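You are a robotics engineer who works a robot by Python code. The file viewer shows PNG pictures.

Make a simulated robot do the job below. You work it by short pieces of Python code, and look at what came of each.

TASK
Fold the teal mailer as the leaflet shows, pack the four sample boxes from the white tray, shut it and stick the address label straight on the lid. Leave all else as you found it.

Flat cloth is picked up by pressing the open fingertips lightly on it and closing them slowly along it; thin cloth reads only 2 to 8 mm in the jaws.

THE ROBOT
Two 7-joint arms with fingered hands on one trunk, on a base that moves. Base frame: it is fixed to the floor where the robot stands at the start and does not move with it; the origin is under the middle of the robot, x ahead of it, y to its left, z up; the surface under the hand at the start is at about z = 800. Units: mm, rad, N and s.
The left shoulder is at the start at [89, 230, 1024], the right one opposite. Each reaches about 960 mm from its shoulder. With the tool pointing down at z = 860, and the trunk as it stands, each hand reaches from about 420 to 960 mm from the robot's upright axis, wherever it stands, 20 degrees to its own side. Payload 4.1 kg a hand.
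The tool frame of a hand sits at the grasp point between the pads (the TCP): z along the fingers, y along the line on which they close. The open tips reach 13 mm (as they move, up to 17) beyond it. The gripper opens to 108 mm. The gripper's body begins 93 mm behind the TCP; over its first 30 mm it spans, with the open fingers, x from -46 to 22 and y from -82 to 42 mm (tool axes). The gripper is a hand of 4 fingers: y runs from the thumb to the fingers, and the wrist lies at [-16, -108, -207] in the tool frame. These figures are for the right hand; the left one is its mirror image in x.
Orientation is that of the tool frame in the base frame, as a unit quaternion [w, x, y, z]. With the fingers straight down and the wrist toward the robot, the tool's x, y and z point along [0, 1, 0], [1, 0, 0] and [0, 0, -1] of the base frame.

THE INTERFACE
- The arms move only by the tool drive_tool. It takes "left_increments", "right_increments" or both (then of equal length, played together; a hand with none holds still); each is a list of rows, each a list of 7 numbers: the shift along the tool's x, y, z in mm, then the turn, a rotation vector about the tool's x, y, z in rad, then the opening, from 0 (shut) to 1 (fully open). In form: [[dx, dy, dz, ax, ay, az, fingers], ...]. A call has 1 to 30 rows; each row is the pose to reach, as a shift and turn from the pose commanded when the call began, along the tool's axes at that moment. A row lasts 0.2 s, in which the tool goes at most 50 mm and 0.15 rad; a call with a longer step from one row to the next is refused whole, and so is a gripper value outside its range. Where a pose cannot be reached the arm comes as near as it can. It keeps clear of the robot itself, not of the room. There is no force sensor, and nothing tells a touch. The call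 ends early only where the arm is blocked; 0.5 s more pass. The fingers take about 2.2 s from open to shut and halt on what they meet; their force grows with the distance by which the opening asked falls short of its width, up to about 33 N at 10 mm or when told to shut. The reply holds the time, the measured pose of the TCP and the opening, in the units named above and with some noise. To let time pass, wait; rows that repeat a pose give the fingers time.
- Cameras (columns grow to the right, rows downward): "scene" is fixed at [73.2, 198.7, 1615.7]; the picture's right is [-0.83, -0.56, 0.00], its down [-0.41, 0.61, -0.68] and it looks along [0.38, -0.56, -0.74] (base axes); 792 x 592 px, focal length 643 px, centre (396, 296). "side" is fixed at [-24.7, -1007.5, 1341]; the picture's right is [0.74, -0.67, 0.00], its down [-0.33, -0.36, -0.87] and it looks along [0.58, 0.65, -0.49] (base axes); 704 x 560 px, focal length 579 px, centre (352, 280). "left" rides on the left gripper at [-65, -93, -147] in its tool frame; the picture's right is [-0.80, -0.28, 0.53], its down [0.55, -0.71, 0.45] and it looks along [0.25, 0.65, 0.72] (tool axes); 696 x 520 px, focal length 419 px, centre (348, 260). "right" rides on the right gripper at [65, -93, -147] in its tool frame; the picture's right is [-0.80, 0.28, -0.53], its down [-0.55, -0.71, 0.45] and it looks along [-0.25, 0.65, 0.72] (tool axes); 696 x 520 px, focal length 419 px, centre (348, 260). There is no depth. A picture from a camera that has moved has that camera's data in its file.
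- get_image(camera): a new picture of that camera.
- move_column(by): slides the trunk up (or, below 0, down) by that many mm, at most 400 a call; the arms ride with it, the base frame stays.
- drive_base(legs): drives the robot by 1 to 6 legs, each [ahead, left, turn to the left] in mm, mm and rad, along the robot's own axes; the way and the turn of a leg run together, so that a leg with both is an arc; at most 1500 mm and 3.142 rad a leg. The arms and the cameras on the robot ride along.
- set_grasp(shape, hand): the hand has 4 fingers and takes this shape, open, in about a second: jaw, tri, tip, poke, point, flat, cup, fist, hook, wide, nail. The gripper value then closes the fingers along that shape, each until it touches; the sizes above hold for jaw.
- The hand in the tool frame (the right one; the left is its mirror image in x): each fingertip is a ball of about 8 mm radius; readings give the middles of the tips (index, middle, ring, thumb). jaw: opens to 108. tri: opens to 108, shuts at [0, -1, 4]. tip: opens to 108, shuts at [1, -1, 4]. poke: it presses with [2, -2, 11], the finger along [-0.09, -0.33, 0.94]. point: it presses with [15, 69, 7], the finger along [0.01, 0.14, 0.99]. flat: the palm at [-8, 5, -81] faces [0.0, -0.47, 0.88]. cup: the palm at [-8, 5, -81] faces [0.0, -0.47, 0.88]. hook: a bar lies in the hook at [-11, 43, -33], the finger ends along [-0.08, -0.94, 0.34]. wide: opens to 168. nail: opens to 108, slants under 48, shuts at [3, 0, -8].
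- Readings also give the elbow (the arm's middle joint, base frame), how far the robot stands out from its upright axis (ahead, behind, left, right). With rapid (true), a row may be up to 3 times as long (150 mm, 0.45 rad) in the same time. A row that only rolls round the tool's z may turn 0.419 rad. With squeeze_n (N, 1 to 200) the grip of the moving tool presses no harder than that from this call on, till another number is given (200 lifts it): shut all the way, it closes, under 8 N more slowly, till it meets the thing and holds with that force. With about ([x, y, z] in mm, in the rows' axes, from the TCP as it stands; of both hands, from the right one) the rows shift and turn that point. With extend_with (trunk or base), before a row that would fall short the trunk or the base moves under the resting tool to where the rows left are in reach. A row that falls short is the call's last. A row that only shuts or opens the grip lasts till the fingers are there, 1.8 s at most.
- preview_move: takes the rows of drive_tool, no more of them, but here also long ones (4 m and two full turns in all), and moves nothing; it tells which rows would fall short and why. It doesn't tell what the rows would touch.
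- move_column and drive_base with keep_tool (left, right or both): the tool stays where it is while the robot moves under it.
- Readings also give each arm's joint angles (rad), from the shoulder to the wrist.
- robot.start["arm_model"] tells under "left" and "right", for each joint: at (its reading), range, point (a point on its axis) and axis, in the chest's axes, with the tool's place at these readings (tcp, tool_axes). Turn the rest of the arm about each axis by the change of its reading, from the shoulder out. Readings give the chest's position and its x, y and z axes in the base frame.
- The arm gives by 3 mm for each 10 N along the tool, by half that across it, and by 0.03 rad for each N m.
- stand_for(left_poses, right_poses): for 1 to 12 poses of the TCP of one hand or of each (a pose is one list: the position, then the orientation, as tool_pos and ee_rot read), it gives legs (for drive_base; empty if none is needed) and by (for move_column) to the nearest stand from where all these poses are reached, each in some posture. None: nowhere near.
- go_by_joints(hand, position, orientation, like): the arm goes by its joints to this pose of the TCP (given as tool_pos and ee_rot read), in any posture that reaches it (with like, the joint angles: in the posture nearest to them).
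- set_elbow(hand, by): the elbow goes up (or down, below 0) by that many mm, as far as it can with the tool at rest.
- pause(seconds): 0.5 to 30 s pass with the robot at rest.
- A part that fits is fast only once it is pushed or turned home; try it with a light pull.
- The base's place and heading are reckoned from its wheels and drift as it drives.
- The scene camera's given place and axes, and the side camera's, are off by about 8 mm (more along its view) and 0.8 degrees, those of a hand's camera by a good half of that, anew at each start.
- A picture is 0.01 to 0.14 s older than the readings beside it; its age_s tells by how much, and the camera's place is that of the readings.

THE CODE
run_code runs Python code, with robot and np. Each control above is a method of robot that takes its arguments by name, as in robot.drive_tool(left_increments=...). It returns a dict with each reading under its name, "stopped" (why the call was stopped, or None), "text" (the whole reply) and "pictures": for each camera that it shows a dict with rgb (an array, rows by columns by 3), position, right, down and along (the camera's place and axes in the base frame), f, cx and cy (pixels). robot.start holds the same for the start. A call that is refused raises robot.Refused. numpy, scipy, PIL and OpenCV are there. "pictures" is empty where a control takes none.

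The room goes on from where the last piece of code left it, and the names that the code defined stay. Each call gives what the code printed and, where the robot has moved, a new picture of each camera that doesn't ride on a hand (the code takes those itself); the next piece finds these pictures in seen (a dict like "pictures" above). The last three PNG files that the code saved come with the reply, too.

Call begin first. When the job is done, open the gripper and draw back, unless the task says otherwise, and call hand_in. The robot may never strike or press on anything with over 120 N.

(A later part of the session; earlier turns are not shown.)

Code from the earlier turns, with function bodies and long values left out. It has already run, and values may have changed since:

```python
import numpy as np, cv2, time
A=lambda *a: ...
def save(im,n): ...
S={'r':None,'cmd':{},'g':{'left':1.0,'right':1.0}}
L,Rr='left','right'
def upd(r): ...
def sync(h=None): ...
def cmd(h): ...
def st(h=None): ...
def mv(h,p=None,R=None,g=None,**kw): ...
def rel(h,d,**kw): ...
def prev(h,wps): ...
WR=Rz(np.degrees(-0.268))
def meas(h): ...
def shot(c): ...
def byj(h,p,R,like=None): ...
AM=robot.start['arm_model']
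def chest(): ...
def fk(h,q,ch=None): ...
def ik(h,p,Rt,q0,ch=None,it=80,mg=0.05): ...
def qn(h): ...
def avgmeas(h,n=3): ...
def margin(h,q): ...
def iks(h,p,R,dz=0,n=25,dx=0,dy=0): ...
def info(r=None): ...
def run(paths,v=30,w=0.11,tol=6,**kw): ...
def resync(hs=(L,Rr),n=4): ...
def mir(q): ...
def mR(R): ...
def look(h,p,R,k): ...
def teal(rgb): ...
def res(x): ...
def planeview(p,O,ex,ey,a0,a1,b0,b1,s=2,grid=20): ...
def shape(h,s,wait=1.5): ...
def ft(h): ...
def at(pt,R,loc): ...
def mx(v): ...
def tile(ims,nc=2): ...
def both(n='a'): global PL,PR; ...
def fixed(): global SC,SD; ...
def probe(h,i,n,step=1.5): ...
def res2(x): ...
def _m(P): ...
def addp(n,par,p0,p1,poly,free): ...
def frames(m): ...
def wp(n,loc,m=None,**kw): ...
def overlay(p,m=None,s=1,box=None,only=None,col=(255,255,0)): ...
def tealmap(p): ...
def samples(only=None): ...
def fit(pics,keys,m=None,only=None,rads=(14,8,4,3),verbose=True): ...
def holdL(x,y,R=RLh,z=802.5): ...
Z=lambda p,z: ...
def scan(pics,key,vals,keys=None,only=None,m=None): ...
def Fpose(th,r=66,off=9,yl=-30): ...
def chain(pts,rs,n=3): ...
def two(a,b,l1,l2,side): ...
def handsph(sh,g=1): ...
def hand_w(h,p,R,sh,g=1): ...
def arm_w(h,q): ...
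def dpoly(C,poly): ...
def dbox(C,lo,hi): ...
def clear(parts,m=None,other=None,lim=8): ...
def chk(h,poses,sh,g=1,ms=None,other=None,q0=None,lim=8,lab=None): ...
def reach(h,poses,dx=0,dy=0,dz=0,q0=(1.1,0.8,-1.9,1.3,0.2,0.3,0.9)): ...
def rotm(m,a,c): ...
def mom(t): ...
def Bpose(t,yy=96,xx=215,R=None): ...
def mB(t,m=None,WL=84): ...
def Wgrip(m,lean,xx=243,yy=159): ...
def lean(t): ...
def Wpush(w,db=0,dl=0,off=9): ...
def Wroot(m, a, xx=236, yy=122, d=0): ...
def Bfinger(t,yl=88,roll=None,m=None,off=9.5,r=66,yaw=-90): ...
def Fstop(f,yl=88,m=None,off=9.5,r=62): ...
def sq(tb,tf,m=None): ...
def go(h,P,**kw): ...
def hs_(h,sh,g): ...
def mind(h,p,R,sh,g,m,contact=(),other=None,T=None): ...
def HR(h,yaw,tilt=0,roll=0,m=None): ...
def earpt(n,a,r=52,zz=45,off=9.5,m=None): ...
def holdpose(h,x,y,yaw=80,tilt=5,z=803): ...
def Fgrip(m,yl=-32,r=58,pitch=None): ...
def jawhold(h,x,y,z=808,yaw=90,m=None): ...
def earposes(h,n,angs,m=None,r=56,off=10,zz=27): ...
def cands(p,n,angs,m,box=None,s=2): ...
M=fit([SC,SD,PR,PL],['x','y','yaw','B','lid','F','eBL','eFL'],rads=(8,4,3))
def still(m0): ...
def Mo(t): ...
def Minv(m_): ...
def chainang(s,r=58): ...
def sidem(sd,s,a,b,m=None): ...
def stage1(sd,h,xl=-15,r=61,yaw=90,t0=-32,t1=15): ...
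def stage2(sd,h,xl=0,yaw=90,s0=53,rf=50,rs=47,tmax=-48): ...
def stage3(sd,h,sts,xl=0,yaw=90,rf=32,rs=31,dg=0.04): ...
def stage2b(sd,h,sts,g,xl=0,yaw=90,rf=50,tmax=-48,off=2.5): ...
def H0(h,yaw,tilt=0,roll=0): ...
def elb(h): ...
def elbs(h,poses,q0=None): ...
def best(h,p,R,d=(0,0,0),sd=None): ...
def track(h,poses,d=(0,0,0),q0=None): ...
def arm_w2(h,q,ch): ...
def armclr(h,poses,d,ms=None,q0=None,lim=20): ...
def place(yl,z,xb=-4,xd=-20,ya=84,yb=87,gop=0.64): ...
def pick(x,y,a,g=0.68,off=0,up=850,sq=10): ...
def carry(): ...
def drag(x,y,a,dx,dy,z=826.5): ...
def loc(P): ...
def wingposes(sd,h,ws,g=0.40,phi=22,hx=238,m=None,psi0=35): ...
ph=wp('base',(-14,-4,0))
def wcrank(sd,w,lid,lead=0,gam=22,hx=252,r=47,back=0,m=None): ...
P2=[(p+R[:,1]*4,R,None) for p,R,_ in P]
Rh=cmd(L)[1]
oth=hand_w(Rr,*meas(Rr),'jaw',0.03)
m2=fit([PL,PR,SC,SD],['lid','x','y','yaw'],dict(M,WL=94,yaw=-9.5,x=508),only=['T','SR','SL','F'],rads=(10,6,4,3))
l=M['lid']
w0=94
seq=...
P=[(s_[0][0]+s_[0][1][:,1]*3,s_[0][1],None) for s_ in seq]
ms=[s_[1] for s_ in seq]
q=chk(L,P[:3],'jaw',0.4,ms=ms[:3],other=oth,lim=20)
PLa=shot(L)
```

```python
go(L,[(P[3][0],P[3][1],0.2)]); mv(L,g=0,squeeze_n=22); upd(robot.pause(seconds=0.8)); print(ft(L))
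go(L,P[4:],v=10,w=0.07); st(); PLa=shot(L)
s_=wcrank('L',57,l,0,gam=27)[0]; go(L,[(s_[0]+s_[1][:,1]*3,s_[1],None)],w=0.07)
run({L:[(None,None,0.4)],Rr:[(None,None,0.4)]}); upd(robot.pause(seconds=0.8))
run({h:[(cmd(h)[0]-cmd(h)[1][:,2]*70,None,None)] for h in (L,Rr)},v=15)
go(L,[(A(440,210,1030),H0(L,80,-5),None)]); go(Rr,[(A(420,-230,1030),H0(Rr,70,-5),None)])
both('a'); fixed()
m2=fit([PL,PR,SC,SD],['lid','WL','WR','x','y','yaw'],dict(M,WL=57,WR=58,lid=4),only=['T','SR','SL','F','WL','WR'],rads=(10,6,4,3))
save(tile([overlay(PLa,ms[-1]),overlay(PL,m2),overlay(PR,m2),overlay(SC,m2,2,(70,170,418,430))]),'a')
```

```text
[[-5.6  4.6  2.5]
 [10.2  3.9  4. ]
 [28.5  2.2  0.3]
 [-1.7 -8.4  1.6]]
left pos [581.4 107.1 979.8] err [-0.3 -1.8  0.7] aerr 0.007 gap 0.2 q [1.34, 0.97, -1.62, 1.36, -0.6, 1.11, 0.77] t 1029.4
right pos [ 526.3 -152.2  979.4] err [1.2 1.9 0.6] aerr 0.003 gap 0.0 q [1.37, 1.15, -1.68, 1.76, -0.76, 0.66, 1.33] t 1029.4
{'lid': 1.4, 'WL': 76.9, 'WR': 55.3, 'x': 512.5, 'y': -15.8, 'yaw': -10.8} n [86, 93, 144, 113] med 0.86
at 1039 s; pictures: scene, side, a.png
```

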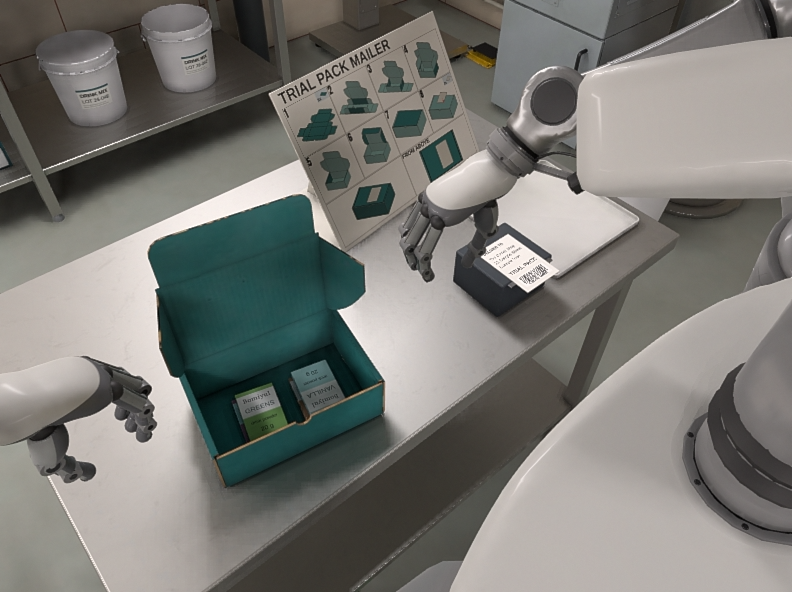

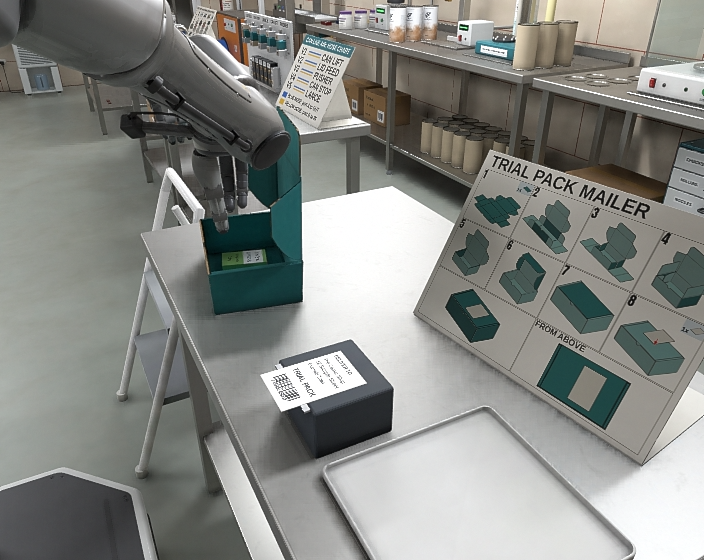

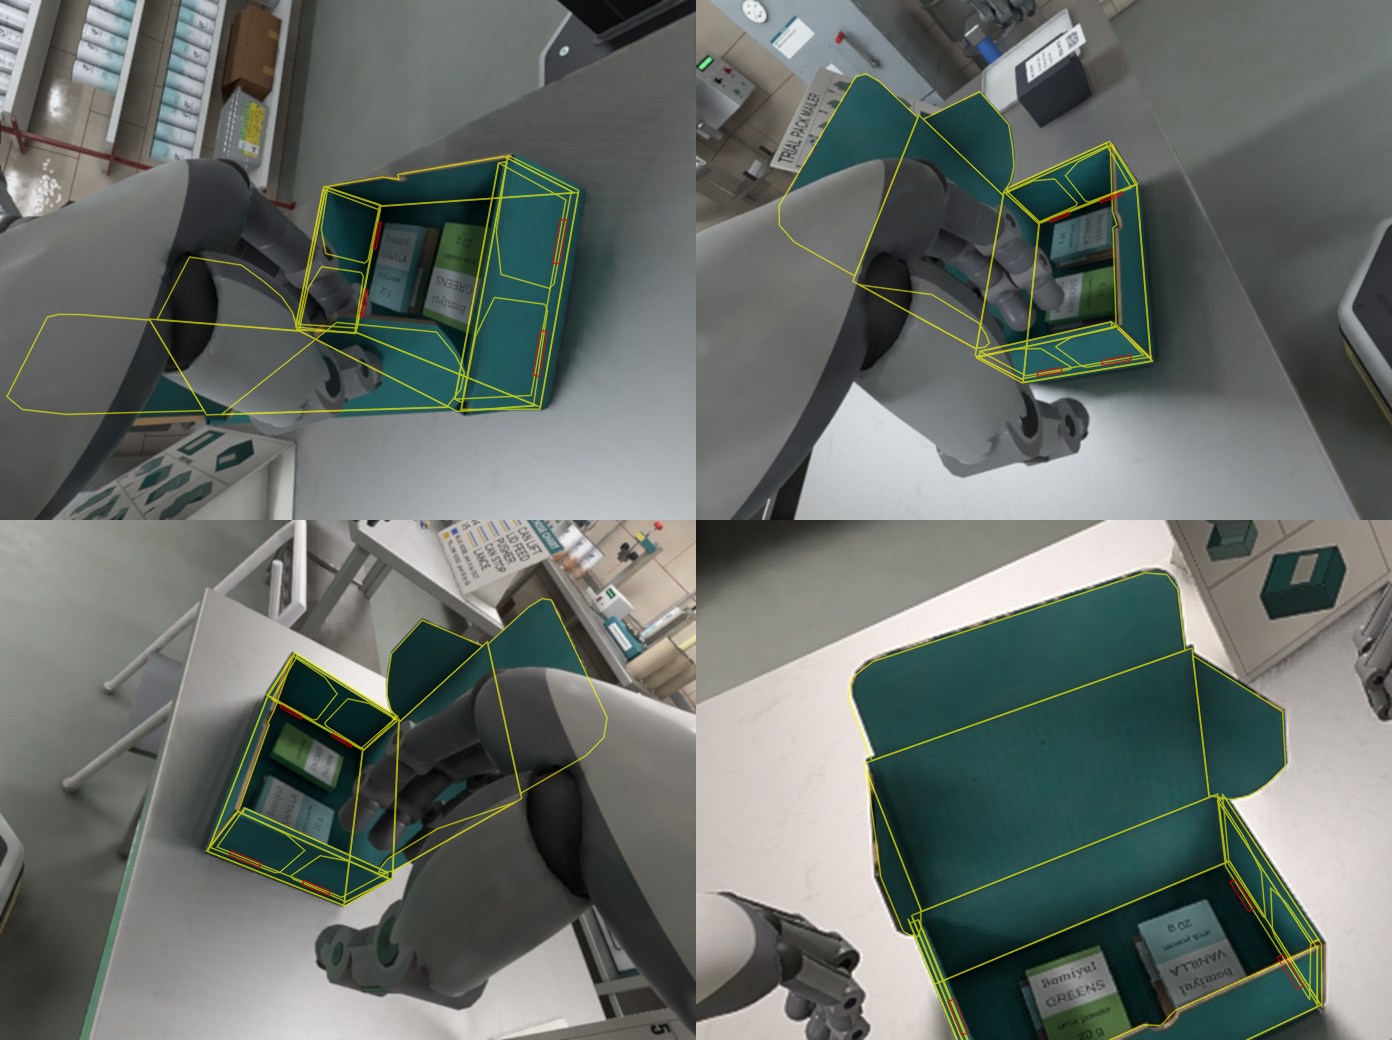

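```python
M.update({k:m2[k] for k in ['x','y','yaw','lid','WL','WR']})
Rg=HR(Rr,90,0,-8); pg=wp('base',(-38,-117,0)); pg[2]=842
pp=[(Z(pg,940)-A(15,0,0),Rg,0.35),(pg,Rg,None)]
chk(Rr,pp,'jaw',0.35,lim=25)
go(Rr,pp); upd(robot.pause(seconds=0.3)); mv(Rr,g=0,squeeze_n=30); upd(robot.pause(seconds=1.0)); st(Rr); print(ft(Rr))
Mt=dict(M,x=500.,y=15.,yaw=1.5)
pg2=wp('base',(-38,-117,0),Mt); pg2[2]=842.5
go(Rr,[(pg2,HR(Rr,90,0,-8,m=Mt),None)],v=8,w=0.04); rel(Rr,(0,0,-2.5)); st(Rr)
both('a'); fixed()
m2=fit([PL,PR,SC,SD],['lid','WL','WR','x','y','yaw'],Mt,only=['T','SR','SL','F','WL','WR'],rads=(12,8,4,3))
save(tile([overlay(PL,m2),overlay(PR,m2)]),'a')
```

```text
0 ik0 mg0.25 
1 ik0 mg0.11 t/SR:14 r/IR:14 i/IR:14 m/IR:14 i/F:15 t/eFR:17 i/eFR:17 r/eFR:17 m/eFR:17 t/IR:20 r/SR:20 i/SR:20 m/SR:20 r/eBR:23 i/NR:23 t/NR:24 r/NR:24 m/NR:24
Traceback (most recent call last):
  File "code156", line 5, in <module>
    go(Rr,pp); upd(robot.pause(seconds=0.3)); mv(Rr,g=0,squeeze_n=30); upd(robot.pause(seconds=1.0)); st(Rr); print(ft(Rr))
                   ~~~~~~~~~~~^^^^^^^^^^^^^
Refused: 0.3 is not a number from 0.5 to 30
at 1042 s; pictures: scene, side
```

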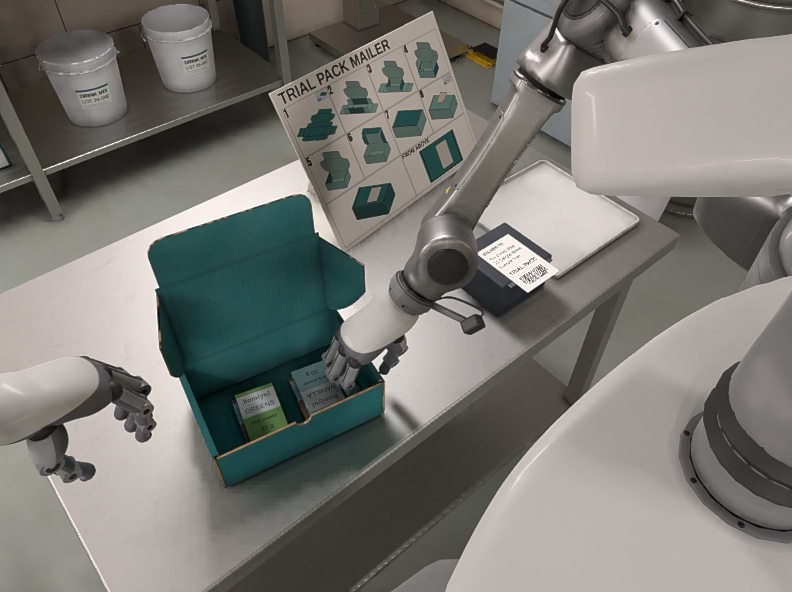

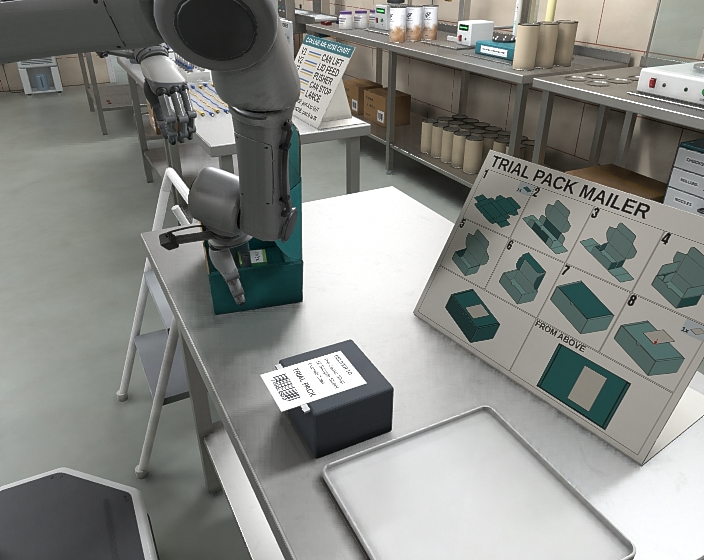

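```python
mv(Rr,g=0,squeeze_n=30); upd(robot.pause(seconds=1.0)); st(Rr); print(ft(Rr))
Mt=dict(M,x=500.,y=15.,yaw=1.5)
pg2=wp('base',(-38,-117,0),Mt); pg2[2]=842.5
go(Rr,[(pg2,HR(Rr,90,0,-8,m=Mt),None)],v=8,w=0.04); rel(Rr,(0,0,-2.5)); st(Rr)
both('a'); fixed()
m2=fit([PL,PR,SC,SD],['lid','WL','WR','x','y','yaw'],Mt,only=['T','SR','SL','F','WL','WR'],rads=(12,8,4,3))
save(tile([overlay(PL,m2),overlay(PR,m2)]),'a')
```

```text
right pos [ 454.2 -122.4  841.6] err [ 1.   1.2 -0.4] aerr 0.005 gap 5.1 q [1.62, 0.85, -2.35, 1.87, -1.16, -0.13, 2.46] t 1044.4
[[  7.6   8.6   3.1]
 [ -9.3   7.7   2.5]
 [-28.5   7.3   1.1]
 [  1.1 -11.1   1.8]]
right pos [ 464.4 -101.9  841.6] err [-0.7  1.1  1.6] aerr 0.005 gap 5.1 q [1.34, 0.92, -1.92, 1.76, -1.15, 0.27, 2.13] t 1046.8
{'lid': -0.5, 'WL': 75.1, 'WR': 60.0, 'x': 508.4, 'y': 7.4, 'yaw': -3.4} n [93, 55, 145, 40] med 0.52
at 1047 s; pictures: scene, side, a.png
```

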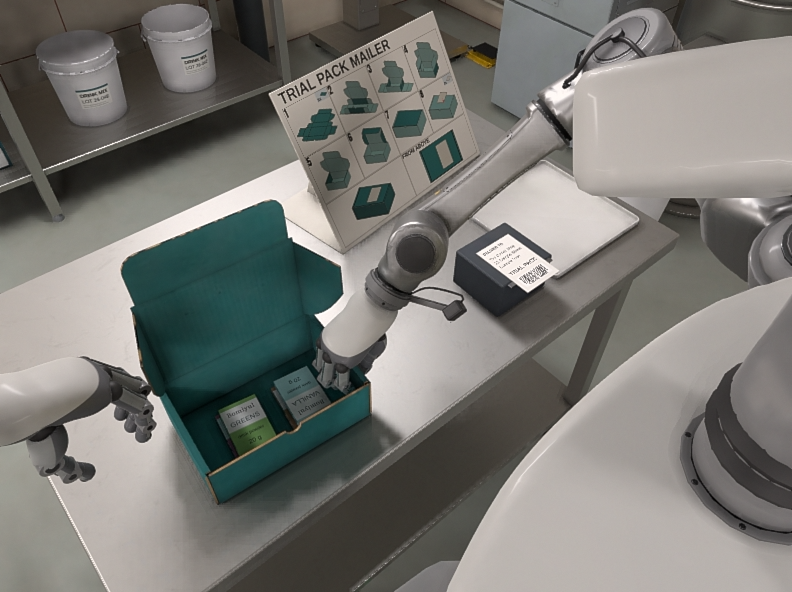

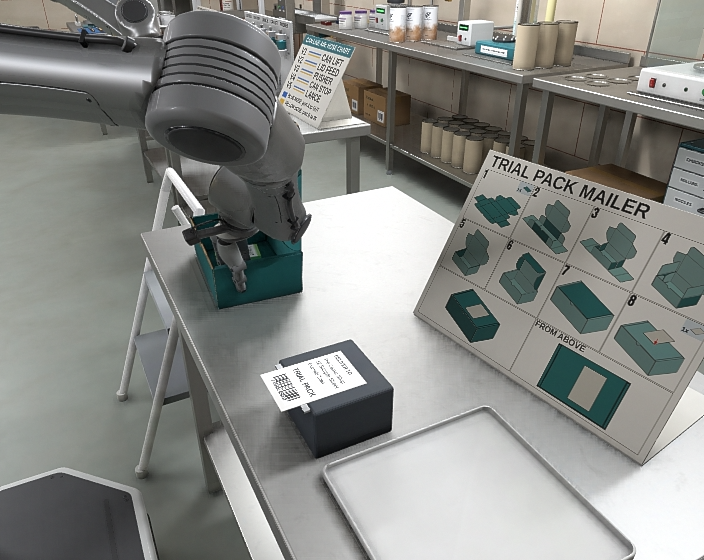

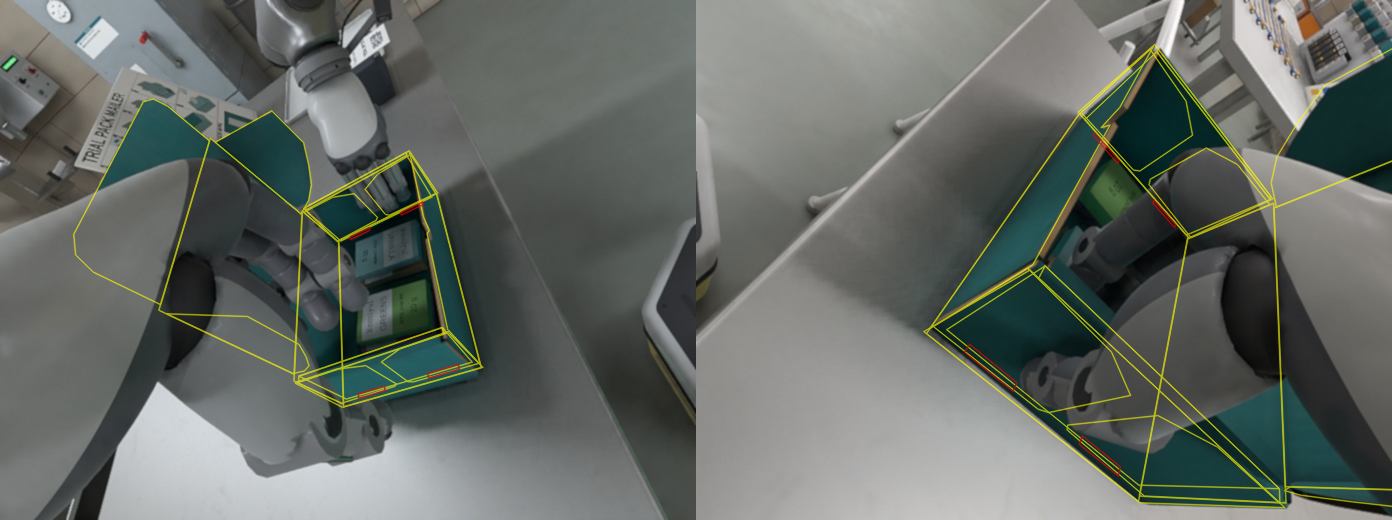

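```python
m3=fit([PL,PR,SC,SD],['lid','WL','WR','x','y','yaw','z','rx','ry'],dict(m2,y=12),only=['T','SR','SL','F','WL','WR'],rads=(8,5,4,3))
m4=fit([PL,PR,SC,SD],['lid','WL','WR','x','y','yaw'],dict(m2,y=13),only=['T','SR','SL','F','WL','WR'],rads=(5,4,3))
save(tile([overlay(PL,m3,2,(200,130,548,430)),overlay(PL,m4,2,(200,130,548,430)),overlay(SC,m3,2,(80,190,428,520)),overlay(SC,m4,2,(80,190,428,520))]),'a')
```

```text
{'lid': -2.1, 'WL': 76.2, 'WR': 56.3, 'x': 513.4, 'y': 9.1, 'yaw': -4.3, 'z': 796.8, 'rx': 0.2, 'ry': -1.9} n [110, 72, 151, 43] med 0.52
{'lid': -0.5, 'WL': 75.0, 'WR': 57.8, 'x': 508.4, 'y': 7.5, 'yaw': -3.5} n [95, 45, 149, 42] med 0.79
at 1047 s; pictures: a.png
```

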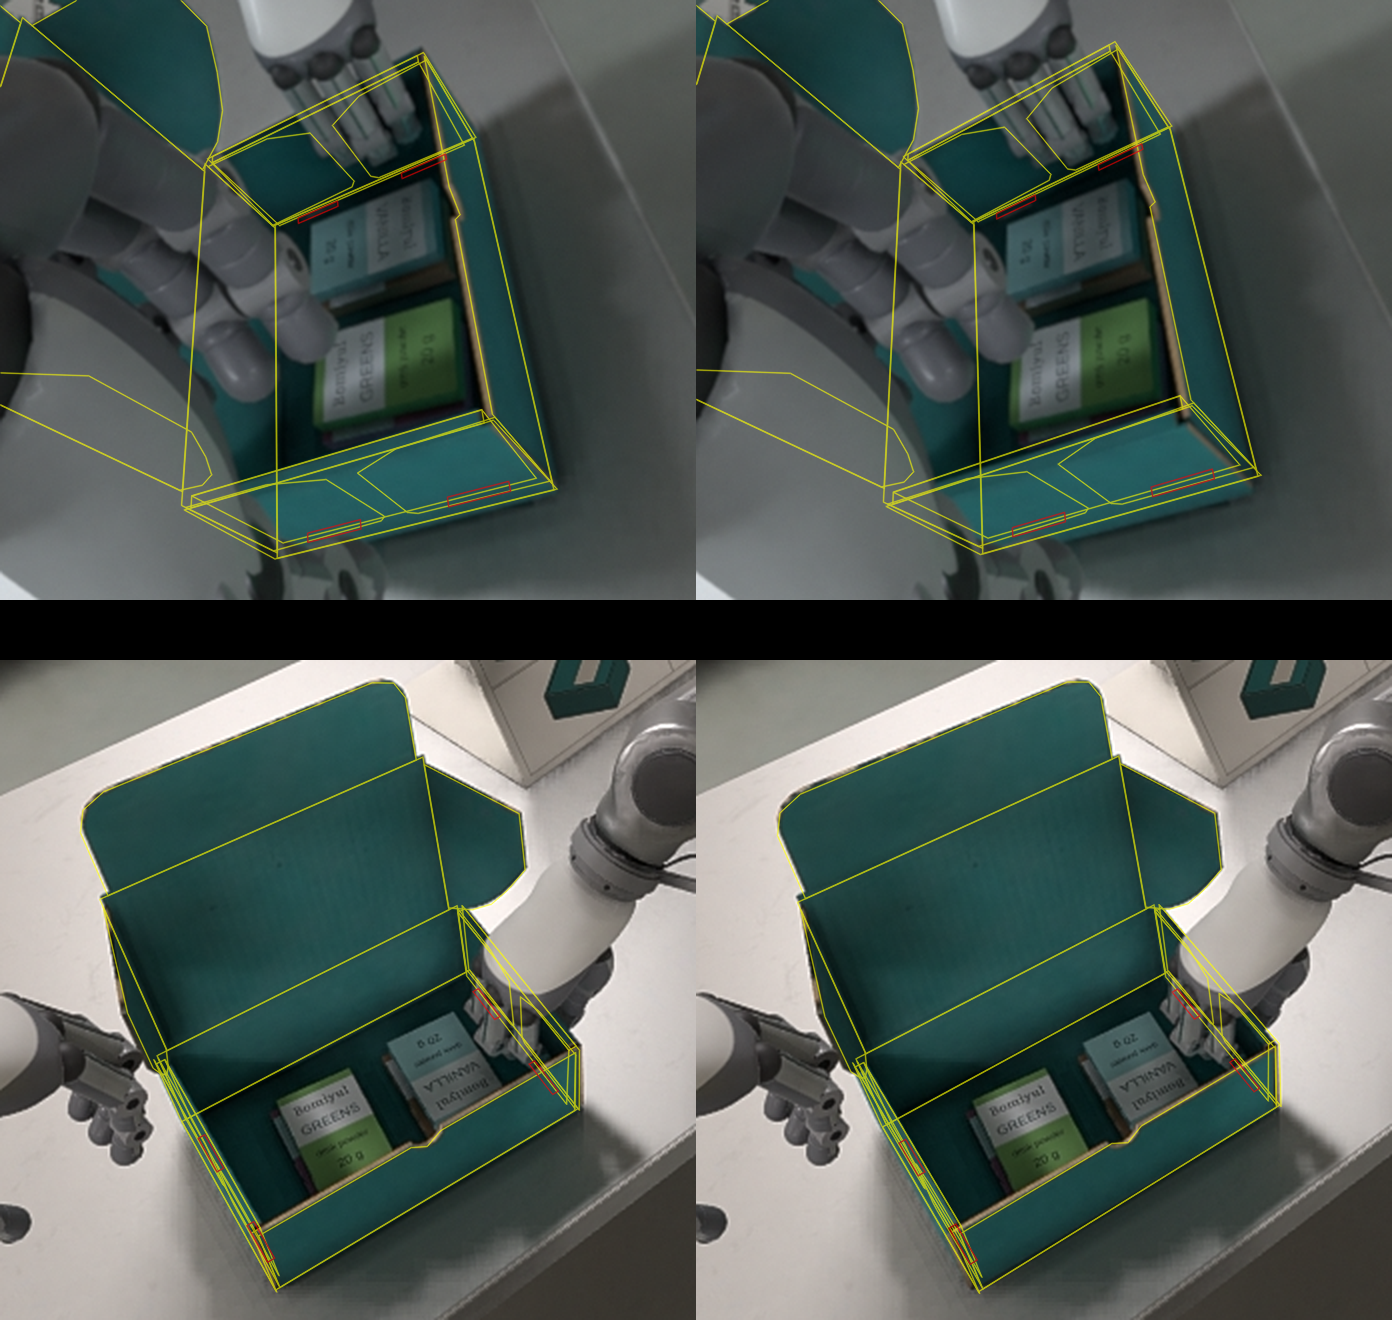

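```python
M.update(x=510.,y=9.,yaw=-3.8,lid=-1.,WL=75.,WR=57.)
oth=hand_w(Rr,*meas(Rr),'jaw',0.05);oth.update(arm_w(Rr,qn(Rr)))
l=-1;w0=75
seq=[wcrank('L',w0,l,0,back=70,gam=27),wcrank('L',w0,l,0,back=30,gam=27),wcrank('L',w0,l,0,gam=27)]+[wcrank('L',w,l,ld,gam=27) for w,ld in [(w0,0),(60,-2),(46,-3),(32,-3)]]
P=[(s_[0][0]+s_[0][1][:,1]*2,s_[0][1],None) for s_ in seq];ms=[s_[1] for s_ in seq]
q=chk(L,P[:3],'jaw',0.4,ms=ms[:3],other=oth,lim=20);q=chk(L,P[3:],'jaw',0.03,ms=ms[3:],other=oth,lim=15,q0=q)
go(L,P[:3],w=0.09,v=15); PLa=shot(L)
mv(L,g=0,squeeze_n=22); upd(robot.pause(seconds=0.8)); print(ft(L))
go(L,P[4:],v=10,w=0.07); st(); PLb=shot(L)
s_=wcrank('L',55,l,0,gam=27)[0]; go(L,[(s_[0]+s_[1][:,1]*2,s_[1],None)],w=0.07)
mv(L,g=0.4); upd(robot.pause(seconds=0.8))
go(L,[(cmd(L)[0]-cmd(L)[1][:,2]*70,cmd(L)[1],None)],v=15)
go(L,[(A(430,230,1050),H0(L,70,-10),None)])
both('a'); fixed()
m2=fit([PL,PR,SC,SD],['lid','WL','WR','x','y','yaw'],dict(M,WL=57),only=['T','SR','SL','F','WL','WR'],rads=(10,6,4,3))
save(tile([overlay(PLa,ms[2]),overlay(PLb,ms[-1]),overlay(PR,m2),overlay(SC,m2,2,(70,170,418,430))]),'a')
```

```text
0 ik0 mg0.68 
1 ik0 mg0.75 t/WL:18
2 ik0 mg0.81 t/WL:18
0 ik0 mg0.81 t/WL:-2 i/WL:2 r/WL:2 m/WL:2
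1 ik0 mg0.97 t/WL:-2 i/WL:2 m/WL:3 r/WL:3
2 ik0 mg0.83 t/WL:-2 i/WL:2 m/WL:3 r/WL:3
3 ik0 mg0.58 t/WL:-2 i/WL:2 m/WL:3 r/WL:3
[[ -6.2   4.7   3.1]
 [ 10.4   4.4   4.2]
 [ 27.3   1.7   0.6]
 [ -0.9 -10.5   1.6]]
left pos [579.1 155.2 979.7] err [-0.4  0.4 -0. ] aerr 0.002 gap 0.1 q [1.32, 0.94, -1.58, 1.19, -0.61, 1.42, 0.56] t 1056.5
right pos [ 464.7 -102.1  841.5] err [-0.4  0.9  1.5] aerr 0.005 gap 5.0 q [1.34, 0.93, -1.92, 1.77, -1.15, 0.27, 2.13] t 1056.5
{'lid': -3.9, 'WL': 60.4, 'WR': 57.6, 'x': 507.5, 'y': 9.1, 'yaw': -3.7} n [95, 63, 156, 64] med 0.98
at 1066 s; pictures: scene, side, a.png
```

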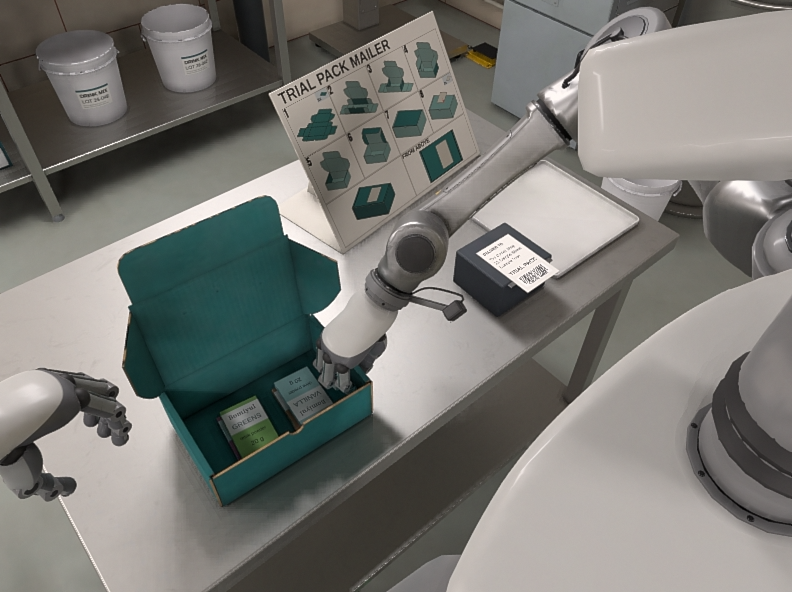

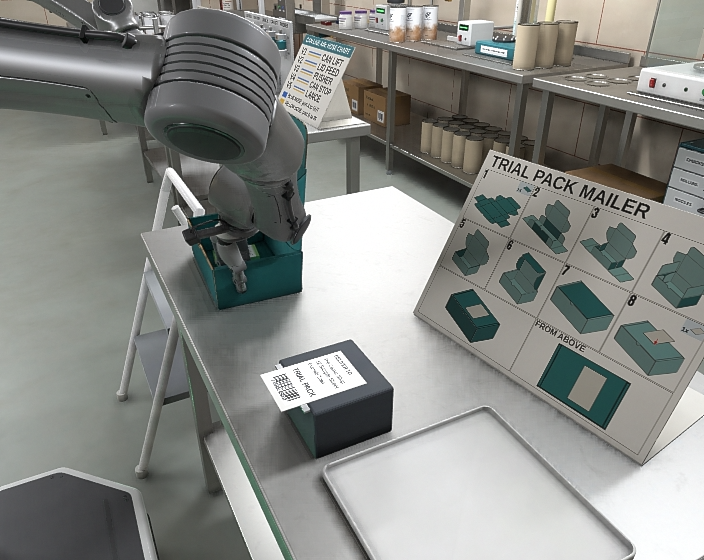

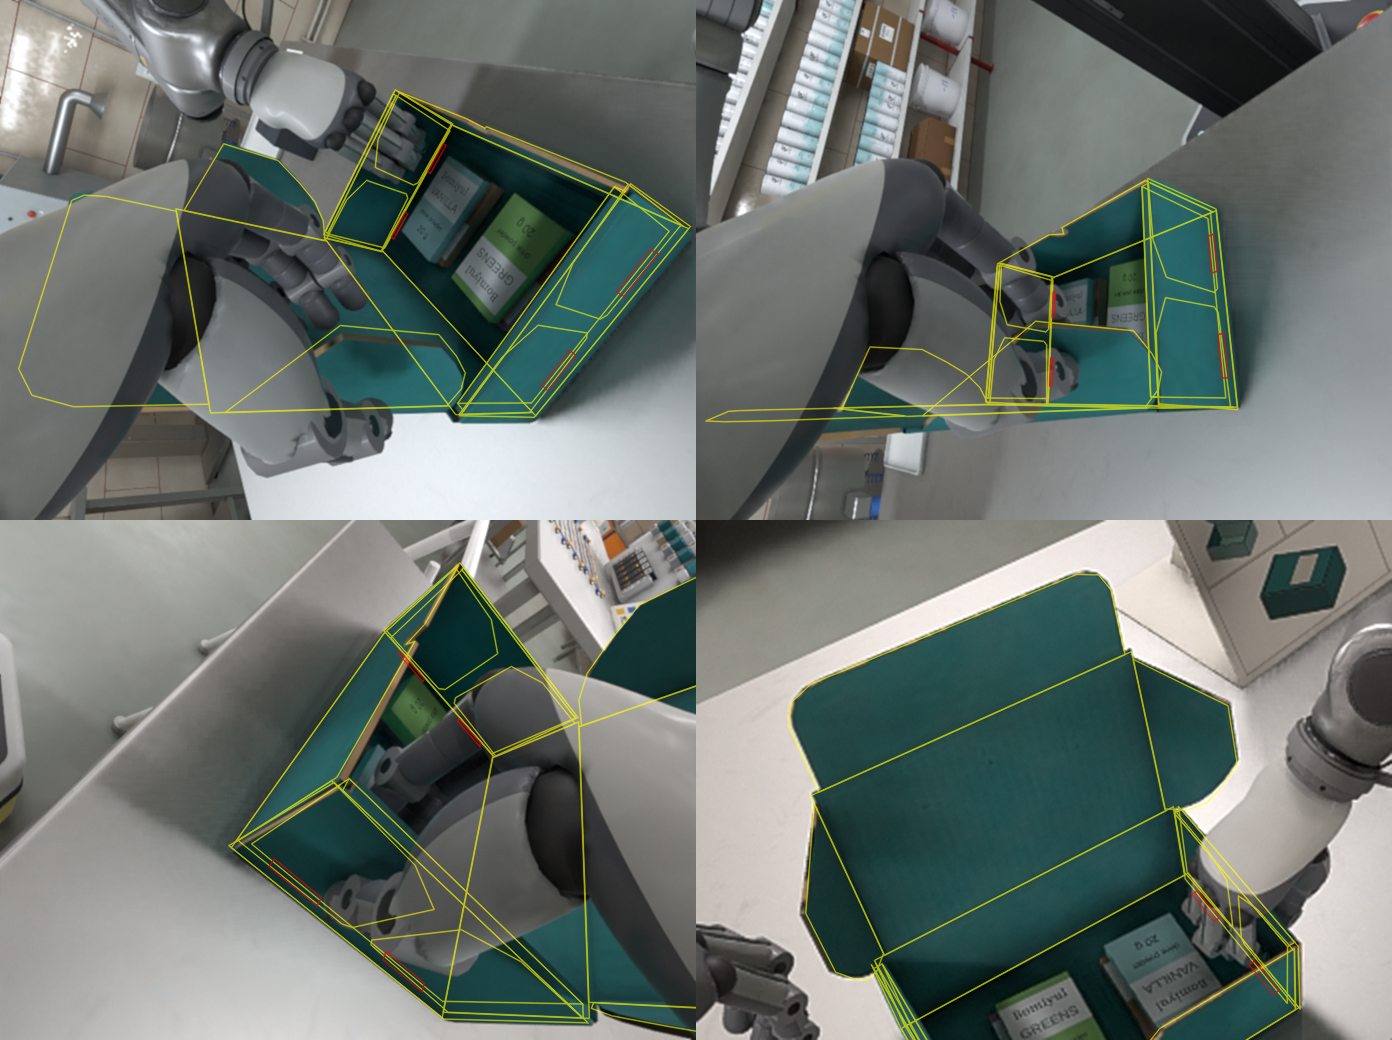

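```python
M.update(x=508.,y=9.,yaw=-3.7,lid=-3.9,WL=60.4,WR=57.6)
def tcrank(t,lid,lead=0,gam=25,r=44,yl=15,back=0,m=None):
    mm=dict(m or M,T=t,lid=lid);p=wp('T',(302.5+r,yl,0),mm)
    Rt=frames(dict(mm,T=t+lead))['T'][0];u,o,n=Rt.T
    zt=-u*np.cos(np.radians(gam))-o*np.sin(np.radians(gam));R=np.stack([np.cross(-n,zt),-n,zt],1)
    return (p-zt*(3+back)+R[:,1]*2,R,None),mm
l=M['lid']
for gam in (25,40):
    seq=[tcrank(0,l,12,gam,back=55),tcrank(0,l,12,gam)]+[tcrank(t,l_,ld,gam) for t,l_,ld in [(0,l,12),(5,2,24),(16,-1,20),(30,-5,10),(50,-10,0),(70,-14,-8),(88,-17,-14),(103,-19,-18)]]
    P=[s_[0] for s_ in seq];ms=[s_[1] for s_ in seq]
    for d in [(0,0,0),(-100,0,0)]: print(gam,d,track(L,P,d))
q=chk(L,P[:2],'jaw',0.4,ms=ms[:2],other=oth,lim=20);q=chk(L,P[2:],'jaw',0.03,ms=ms[2:],other=oth,lim=15,q0=q)
print([(np.round(p[0]),np.round(p[1][:,2],2)) for p in P]);print(prev(L,P)[:200])
```

```text
25 (0, 0, 0) (['0.05', '0.05', '0.05', '0.07', '0.07', '0.07', '0.07', '0.08', '0.10', '0.12'], array([ 1.6,  0.6, -2.4,  1.9, -0.7, -1.7,  2.9]))
25 (-100, 0, 0) (['0.05', '0.05', '0.05', '0.08', '0.08', '0.08', '0.07', '0.07', '0.06', '0.06'], array([ 1.5,  0.7, -2.2,  1.6, -0.8, -1.3,  3. ]))
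40 (0, 0, 0) (['0.05', '0.05', '0.05', '0.11', '0.11', '0.10', '0.09', '0.08', '0.07', '0.05'], array([ 1.2,  0.9, -1.9,  1.7, -1.2, -1.1,  3. ]))
40 (-100, 0, 0) (['0.05', '0.05', '0.05', '0.16', '0.15', '0.15', '0.12', '0.05', 'X2', 'X70'], array([ 0.9,  0.8, -1.3,  1.4, -1.4, -0.7,  3. ]))
0 ik0 mg0.05 r/T:16 m/T:17
1 ik0 mg0.05 palm/T:10 t/T:17 r/T:19
0 ik0 mg0.05 t/T:-2 i/T:1 m/T:3 r/T:5 palm/T:10
1 ik0 mg0.11 t/T:-3 i/T:-1 m/T:4 r/T:6 palm/T:8
2 ik0 mg0.11 t/T:-3 i/T:-0 m/T:4 r/T:7 palm/T:9
3 ik0 mg0.10 t/T:-2 i/T:1 m/T:3 r/T:5 palm/T:11
4 ik0 mg0.09 t/T:-2 r/T:2 m/T:2 i/T:2 palm/T:14
5 ik0 mg0.08 t/T:-2 r/T:-0 m/T:1 i/T:3 palm/T:14
6 ik0 mg0.07 t/T:-2 r/T:-2 m/T:0 i/T:3
7 ik0 mg0.05 r/T:-3 t/T:-3 m/T:-1 i/T:3
[(array([ 612.,   55., 1113.]), array([ 0. , -0.7, -0.8])), (array([ 613.,   19., 1071.]), array([ 0. , -0.7, -0.8])), (array([ 613.,   19., 1071.]), array([ 0. , -0.7, -0.8])), (array([ 589.,   21., 1073.]), array([ 0.3, -0.7, -0.7])), (array([ 590.,   21., 1072.]), array([ 0.4, -0.7, -0.7])), (array([ 593.,   20., 1068.]), array([ 0.4, -0.7, -0.7])), (array([ 596.,   20., 1060.]), array([ 0.4, -0.7, -0.6])), (array([ 596.,   20., 1049.]), array([ 0.5, -0.7, -0.5])), (array([ 598.,   20., 1037.]), array([ 0.6, -0.7, -0.5])), (array([ 599.,   20., 1025.]), array([ 0.6, -0.7, -0.3]))]
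every row is in reach
left fingertips at the last pose, as now bent (base frame): [[590.0, -152.0, 1052.0], [605.0, -142.0, 1046.0], [618.0, -129.0, 1043.0], [574.0, -137.0, 996.0]]
at 1066 s; pictures: scene, side
```

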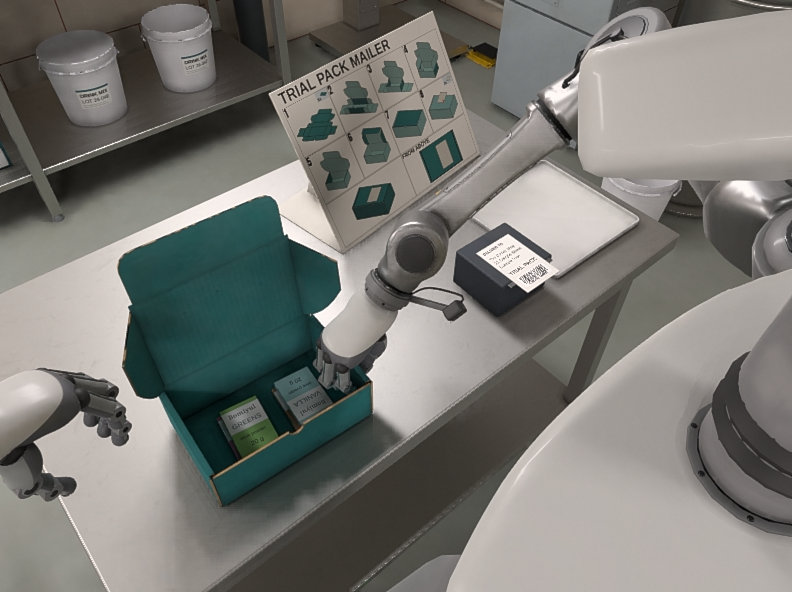

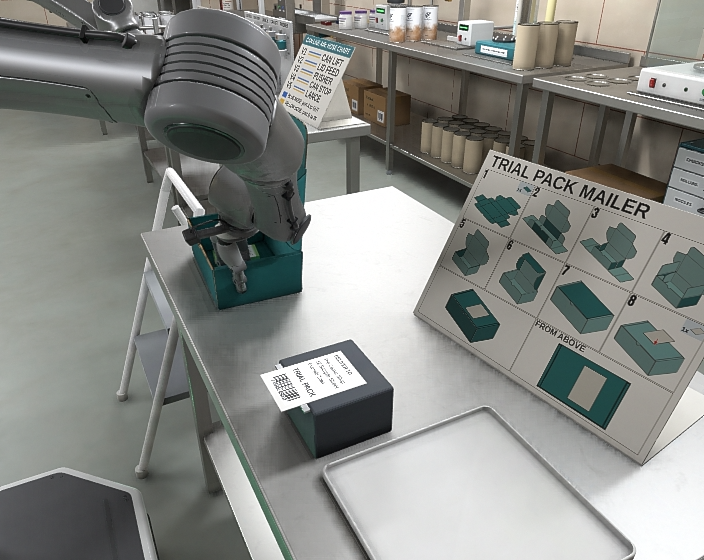

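```python
rs=np.random.RandomState(0);rgL=A(AM[L]['range'])
def branches(h,P,d=(0,0,0),n=14):
    cp,cR=chest();ch=(cp+A(d),cR);rg=A(AM[h]['range']);out=[]
    for k in range(n):
        q=rg[:,0]+(rg[:,1]-rg[:,0])*(0.2+0.6*rs.rand(7));q[:4]=[rs.uniform(0,1.5),rs.uniform(0,1.2),rs.uniform(-2,0.5),1.4];mg=9;qs=[]
        for w in P:
            q,e=ik(h,w[0],w[1],q,ch,it=60);qs.append(q);mg=min(mg,np.minimum(q-rg[:,0],rg[:,1]-q).min() if e<1 else -1)
            if mg<0: break
        if mg>0: out.append((round(mg,2),np.round(qs[0],1).tolist(),np.round(qs[-1],1).tolist()))
    return sorted(out,reverse=True)[:3]
print(np.round(qn(L),2),chest()[0])
for gam in (0,25,60):
    seq=[tcrank(t,l_,ld,gam) for t,l_,ld in [(0,l,12),(30,-5,10),(70,-14,-8),(103,-19,-18)]]
    P=[s_[0] for s_ in seq]
    for d in [(0,0,0),(-100,0,0),(-60,-150,100)]: print(gam,d,branches(L,P,d))
```

```text
[ 1.3  1.7 -1.7  2.1 -0.7  0.5  1.9] [ -36.4  -13.9 1256.7]
0 (0, 0, 0) [(np.float64(0.34), [1.2, 0.7, -1.1, 2.0, 0.6, -1.6, 1.4], [0.9, 0.6, -1.5, 1.9, -0.8, -1.5, 1.9]), (np.float64(0.31), [1.1, 0.6, -1.0, 2.0, 0.6, -1.7, 1.3], [0.8, 0.6, -1.4, 1.9, -0.9, -1.4, 1.8]), (np.float64(0.28), [1.5, 0.8, -1.4, 2.1, 0.8, -1.4, 1.6], [1.2, 0.6, -1.9, 1.9, -0.7, -1.7, 2.1])]
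0 (-100, 0, 0) [(np.float64(0.63), [1.3, 0.6, -1.2, 1.7, 0.7, -1.3, 1.3], [1.0, 0.6, -1.5, 1.6, -0.8, -1.3, 2.0]), (np.float64(0.62), [1.4, 0.7, -1.4, 1.7, 0.8, -1.2, 1.4], [1.1, 0.6, -1.6, 1.6, -0.7, -1.4, 2.1]), (np.float64(0.32), [0.9, 0.0, -0.3, 1.5, 0.0, -1.7, 0.5], [0.4, -0.0, -0.4, 1.5, -1.3, -0.5, 1.4])]
0 (-60, -150, 100) [(np.float64(0.56), [0.8, 0.7, -0.8, 1.8, 0.5, -1.4, 0.9], [0.2, 0.4, -0.4, 1.5, -1.7, -0.4, 2.1]), (np.float64(0.56), [0.7, 0.7, -0.7, 1.8, 0.5, -1.4, 0.9], [0.2, 0.4, -0.4, 1.5, -1.7, -0.4, 2.1]), (np.float64(0.55), [0.9, 0.9, -1.0, 1.9, 0.6, -1.2, 1.2], [0.4, 0.7, -0.9, 1.5, -1.4, -0.8, 2.1])]
25 (0, 0, 0) [(np.float64(0.35), [1.5, 1.0, -1.6, 2.1, 0.6, -0.8, 2.0], [0.9, 0.8, -1.5, 1.8, -1.1, -1.1, 2.4]), (np.float64(0.33), [1.1, 0.9, -1.2, 2.1, 0.7, -1.1, 1.7], [0.5, 0.7, -1.0, 1.8, -1.2, -0.7, 2.2]), (np.float64(0.33), [1.1, 0.8, -1.1, 2.1, 0.7, -1.1, 1.6], [0.4, 0.6, -0.9, 1.8, -1.2, -0.6, 2.1])]
25 (-100, 0, 0) [(np.float64(0.65), [1.2, 0.8, -1.2, 1.7, 0.8, -0.9, 1.4], [0.5, 0.4, -0.6, 1.5, -1.5, -0.2, 2.3]), (np.float64(0.5), [1.0, 0.6, -0.8, 1.7, 0.7, -1.2, 1.2], [0.4, 0.1, -0.3, 1.5, -0.9, -0.0, 1.3]), (np.float64(0.46), [0.9, 0.3, -0.4, 1.7, 0.5, -1.4, 0.9], [0.3, 0.1, -0.4, 1.6, -0.4, -0.1, 0.7])]
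25 (-60, -150, 100) [(np.float64(0.62), [0.8, 1.0, -0.9, 1.8, 0.8, -0.8, 1.2], [0.1, 0.2, -0.2, 1.5, -0.5, 0.3, 1.0]), (np.float64(0.6), [0.7, 0.9, -0.7, 1.8, 0.8, -0.9, 1.0], [0.1, 0.3, -0.3, 1.5, -0.3, 0.2, 0.8]), (np.float64(0.59), [0.7, 0.8, -0.6, 1.8, 0.8, -1.0, 1.0], [0.1, 0.3, -0.3, 1.6, -0.2, 0.2, 0.7])]
60 (0, 0, 0) [(np.float64(0.51), [0.8, 0.9, -1.0, 2.0, 0.6, -0.4, 1.8], [0.3, 0.4, -0.5, 1.6, -0.3, 0.4, 1.3]), (np.float64(0.5), [0.8, 0.9, -0.9, 2.0, 0.7, -0.5, 1.7], [0.3, 0.4, -0.6, 1.6, -0.1, 0.4, 1.2]), (np.float64(0.5), [0.7, 0.9, -0.9, 2.0, 0.7, -0.5, 1.6], [0.3, 0.5, -0.6, 1.7, -0.0, 0.4, 1.1])]
60 (-100, 0, 0) [(np.float64(0.78), [0.8, 0.7, -0.7, 1.7, 1.1, -0.6, 1.1], [0.7, 0.6, -0.9, 1.4, 0.7, 0.5, 0.7]), (np.float64(0.63), [0.7, 0.3, -0.2, 1.7, 1.0, -1.0, 0.8], [0.5, 0.2, -0.1, 1.5, 2.0, -0.6, -1.0]), (np.float64(0.62), [0.7, 0.4, -0.3, 1.7, 1.0, -0.9, 0.9], [0.5, 0.2, -0.1, 1.5, 2.0, -0.6, -1.0])]
60 (-60, -150, 100) [(np.float64(0.9), [1.0, 1.1, -1.5, 1.6, 0.8, 0.2, 1.7], [0.5, 0.7, -0.9, 1.2, 0.5, 0.9, 0.9]), (np.float64(0.74), [0.8, 1.1, -1.3, 1.5, 0.1, 0.3, 2.3], [0.4, 0.5, -0.5, 1.0, -0.1, 0.9, 1.2]), (np.float64(0.7), [0.5, 0.8, -0.4, 1.7, 1.5, -0.7, 0.6], [0.4, 0.3, 0.2, 1.3, 2.2, -1.0, -1.2])]
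at 1066 s; pictures: none, as the robot has not moved
```

```python
go(L,[(A(450,330,1130),H0(L,70,-25),None)])
p0=meas(Rr)[0]
upd(robot.drive_base(legs=[[-100,0,0]],keep_tool='both')); print(S['r']['stopped'],info(),WR.T@A(*S['r']['robot x, y, heading'][:2],0),S['r']['robot x, y, heading']); print(meas(Rr)[0]-p0); sync(); st()
gam=30
s0=tcrank(0,l,12,gam,back=55)[0]
pf=A(480,260,1160)
ql,e=ik(L,pf,s0[1],A(1.1,0.8,-1.1,1.7,0.8,-0.9,1.4)); print(np.round(ql,2),e)
byj(L,pf,s0[1],like=ql); st(L)
both('a'); fixed()
m2=fit([PL,PR,SC,SD],['lid','T','x','y','yaw'],M,only=['T','SR','SL','F','WL','WR'],rads=(8,4,3))
save(tile([overlay(PL,m2),overlay(PR,m2)]),'a')
```

```text
None [] [-141.   -15.5    0. ] [-140.1, 22.4, -0.278]
[-1.3  2.1  0.8]
left pos [ 449.9  328.7 1129.9] err [0. 0. 0.] aerr 0.000 gap 42.6 q [1.24, 1.62, -1.57, 1.65, -0.12, 0.87, 1.43] t 1071.0
right pos [464.4 -99.8 842.1] err [0. 0. 0.] aerr 0.000 gap 5.2 q [1.21, 0.82, -1.7, 1.42, -0.93, 0.52, 1.82] t 1071.0
[ 1.   1.6 -0.9  2.2  1.3 -0.7  1.1] 0.17937031724331223
left pos [ 479.3  260.1 1159.2] err [-0.7  0.1 -0.8] aerr 0.003 gap 42.6 q [0.93, 1.56, -0.84, 2.2, 1.33, -0.69, 1.14] t 1073.4
{'lid': -6.0, 'T': 5.4, 'x': 503.9, 'y': 9.0, 'yaw': -2.8} n [99, 64, 153, 103] med 0.85
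at 1073 s; pictures: scene, side, a.png
```

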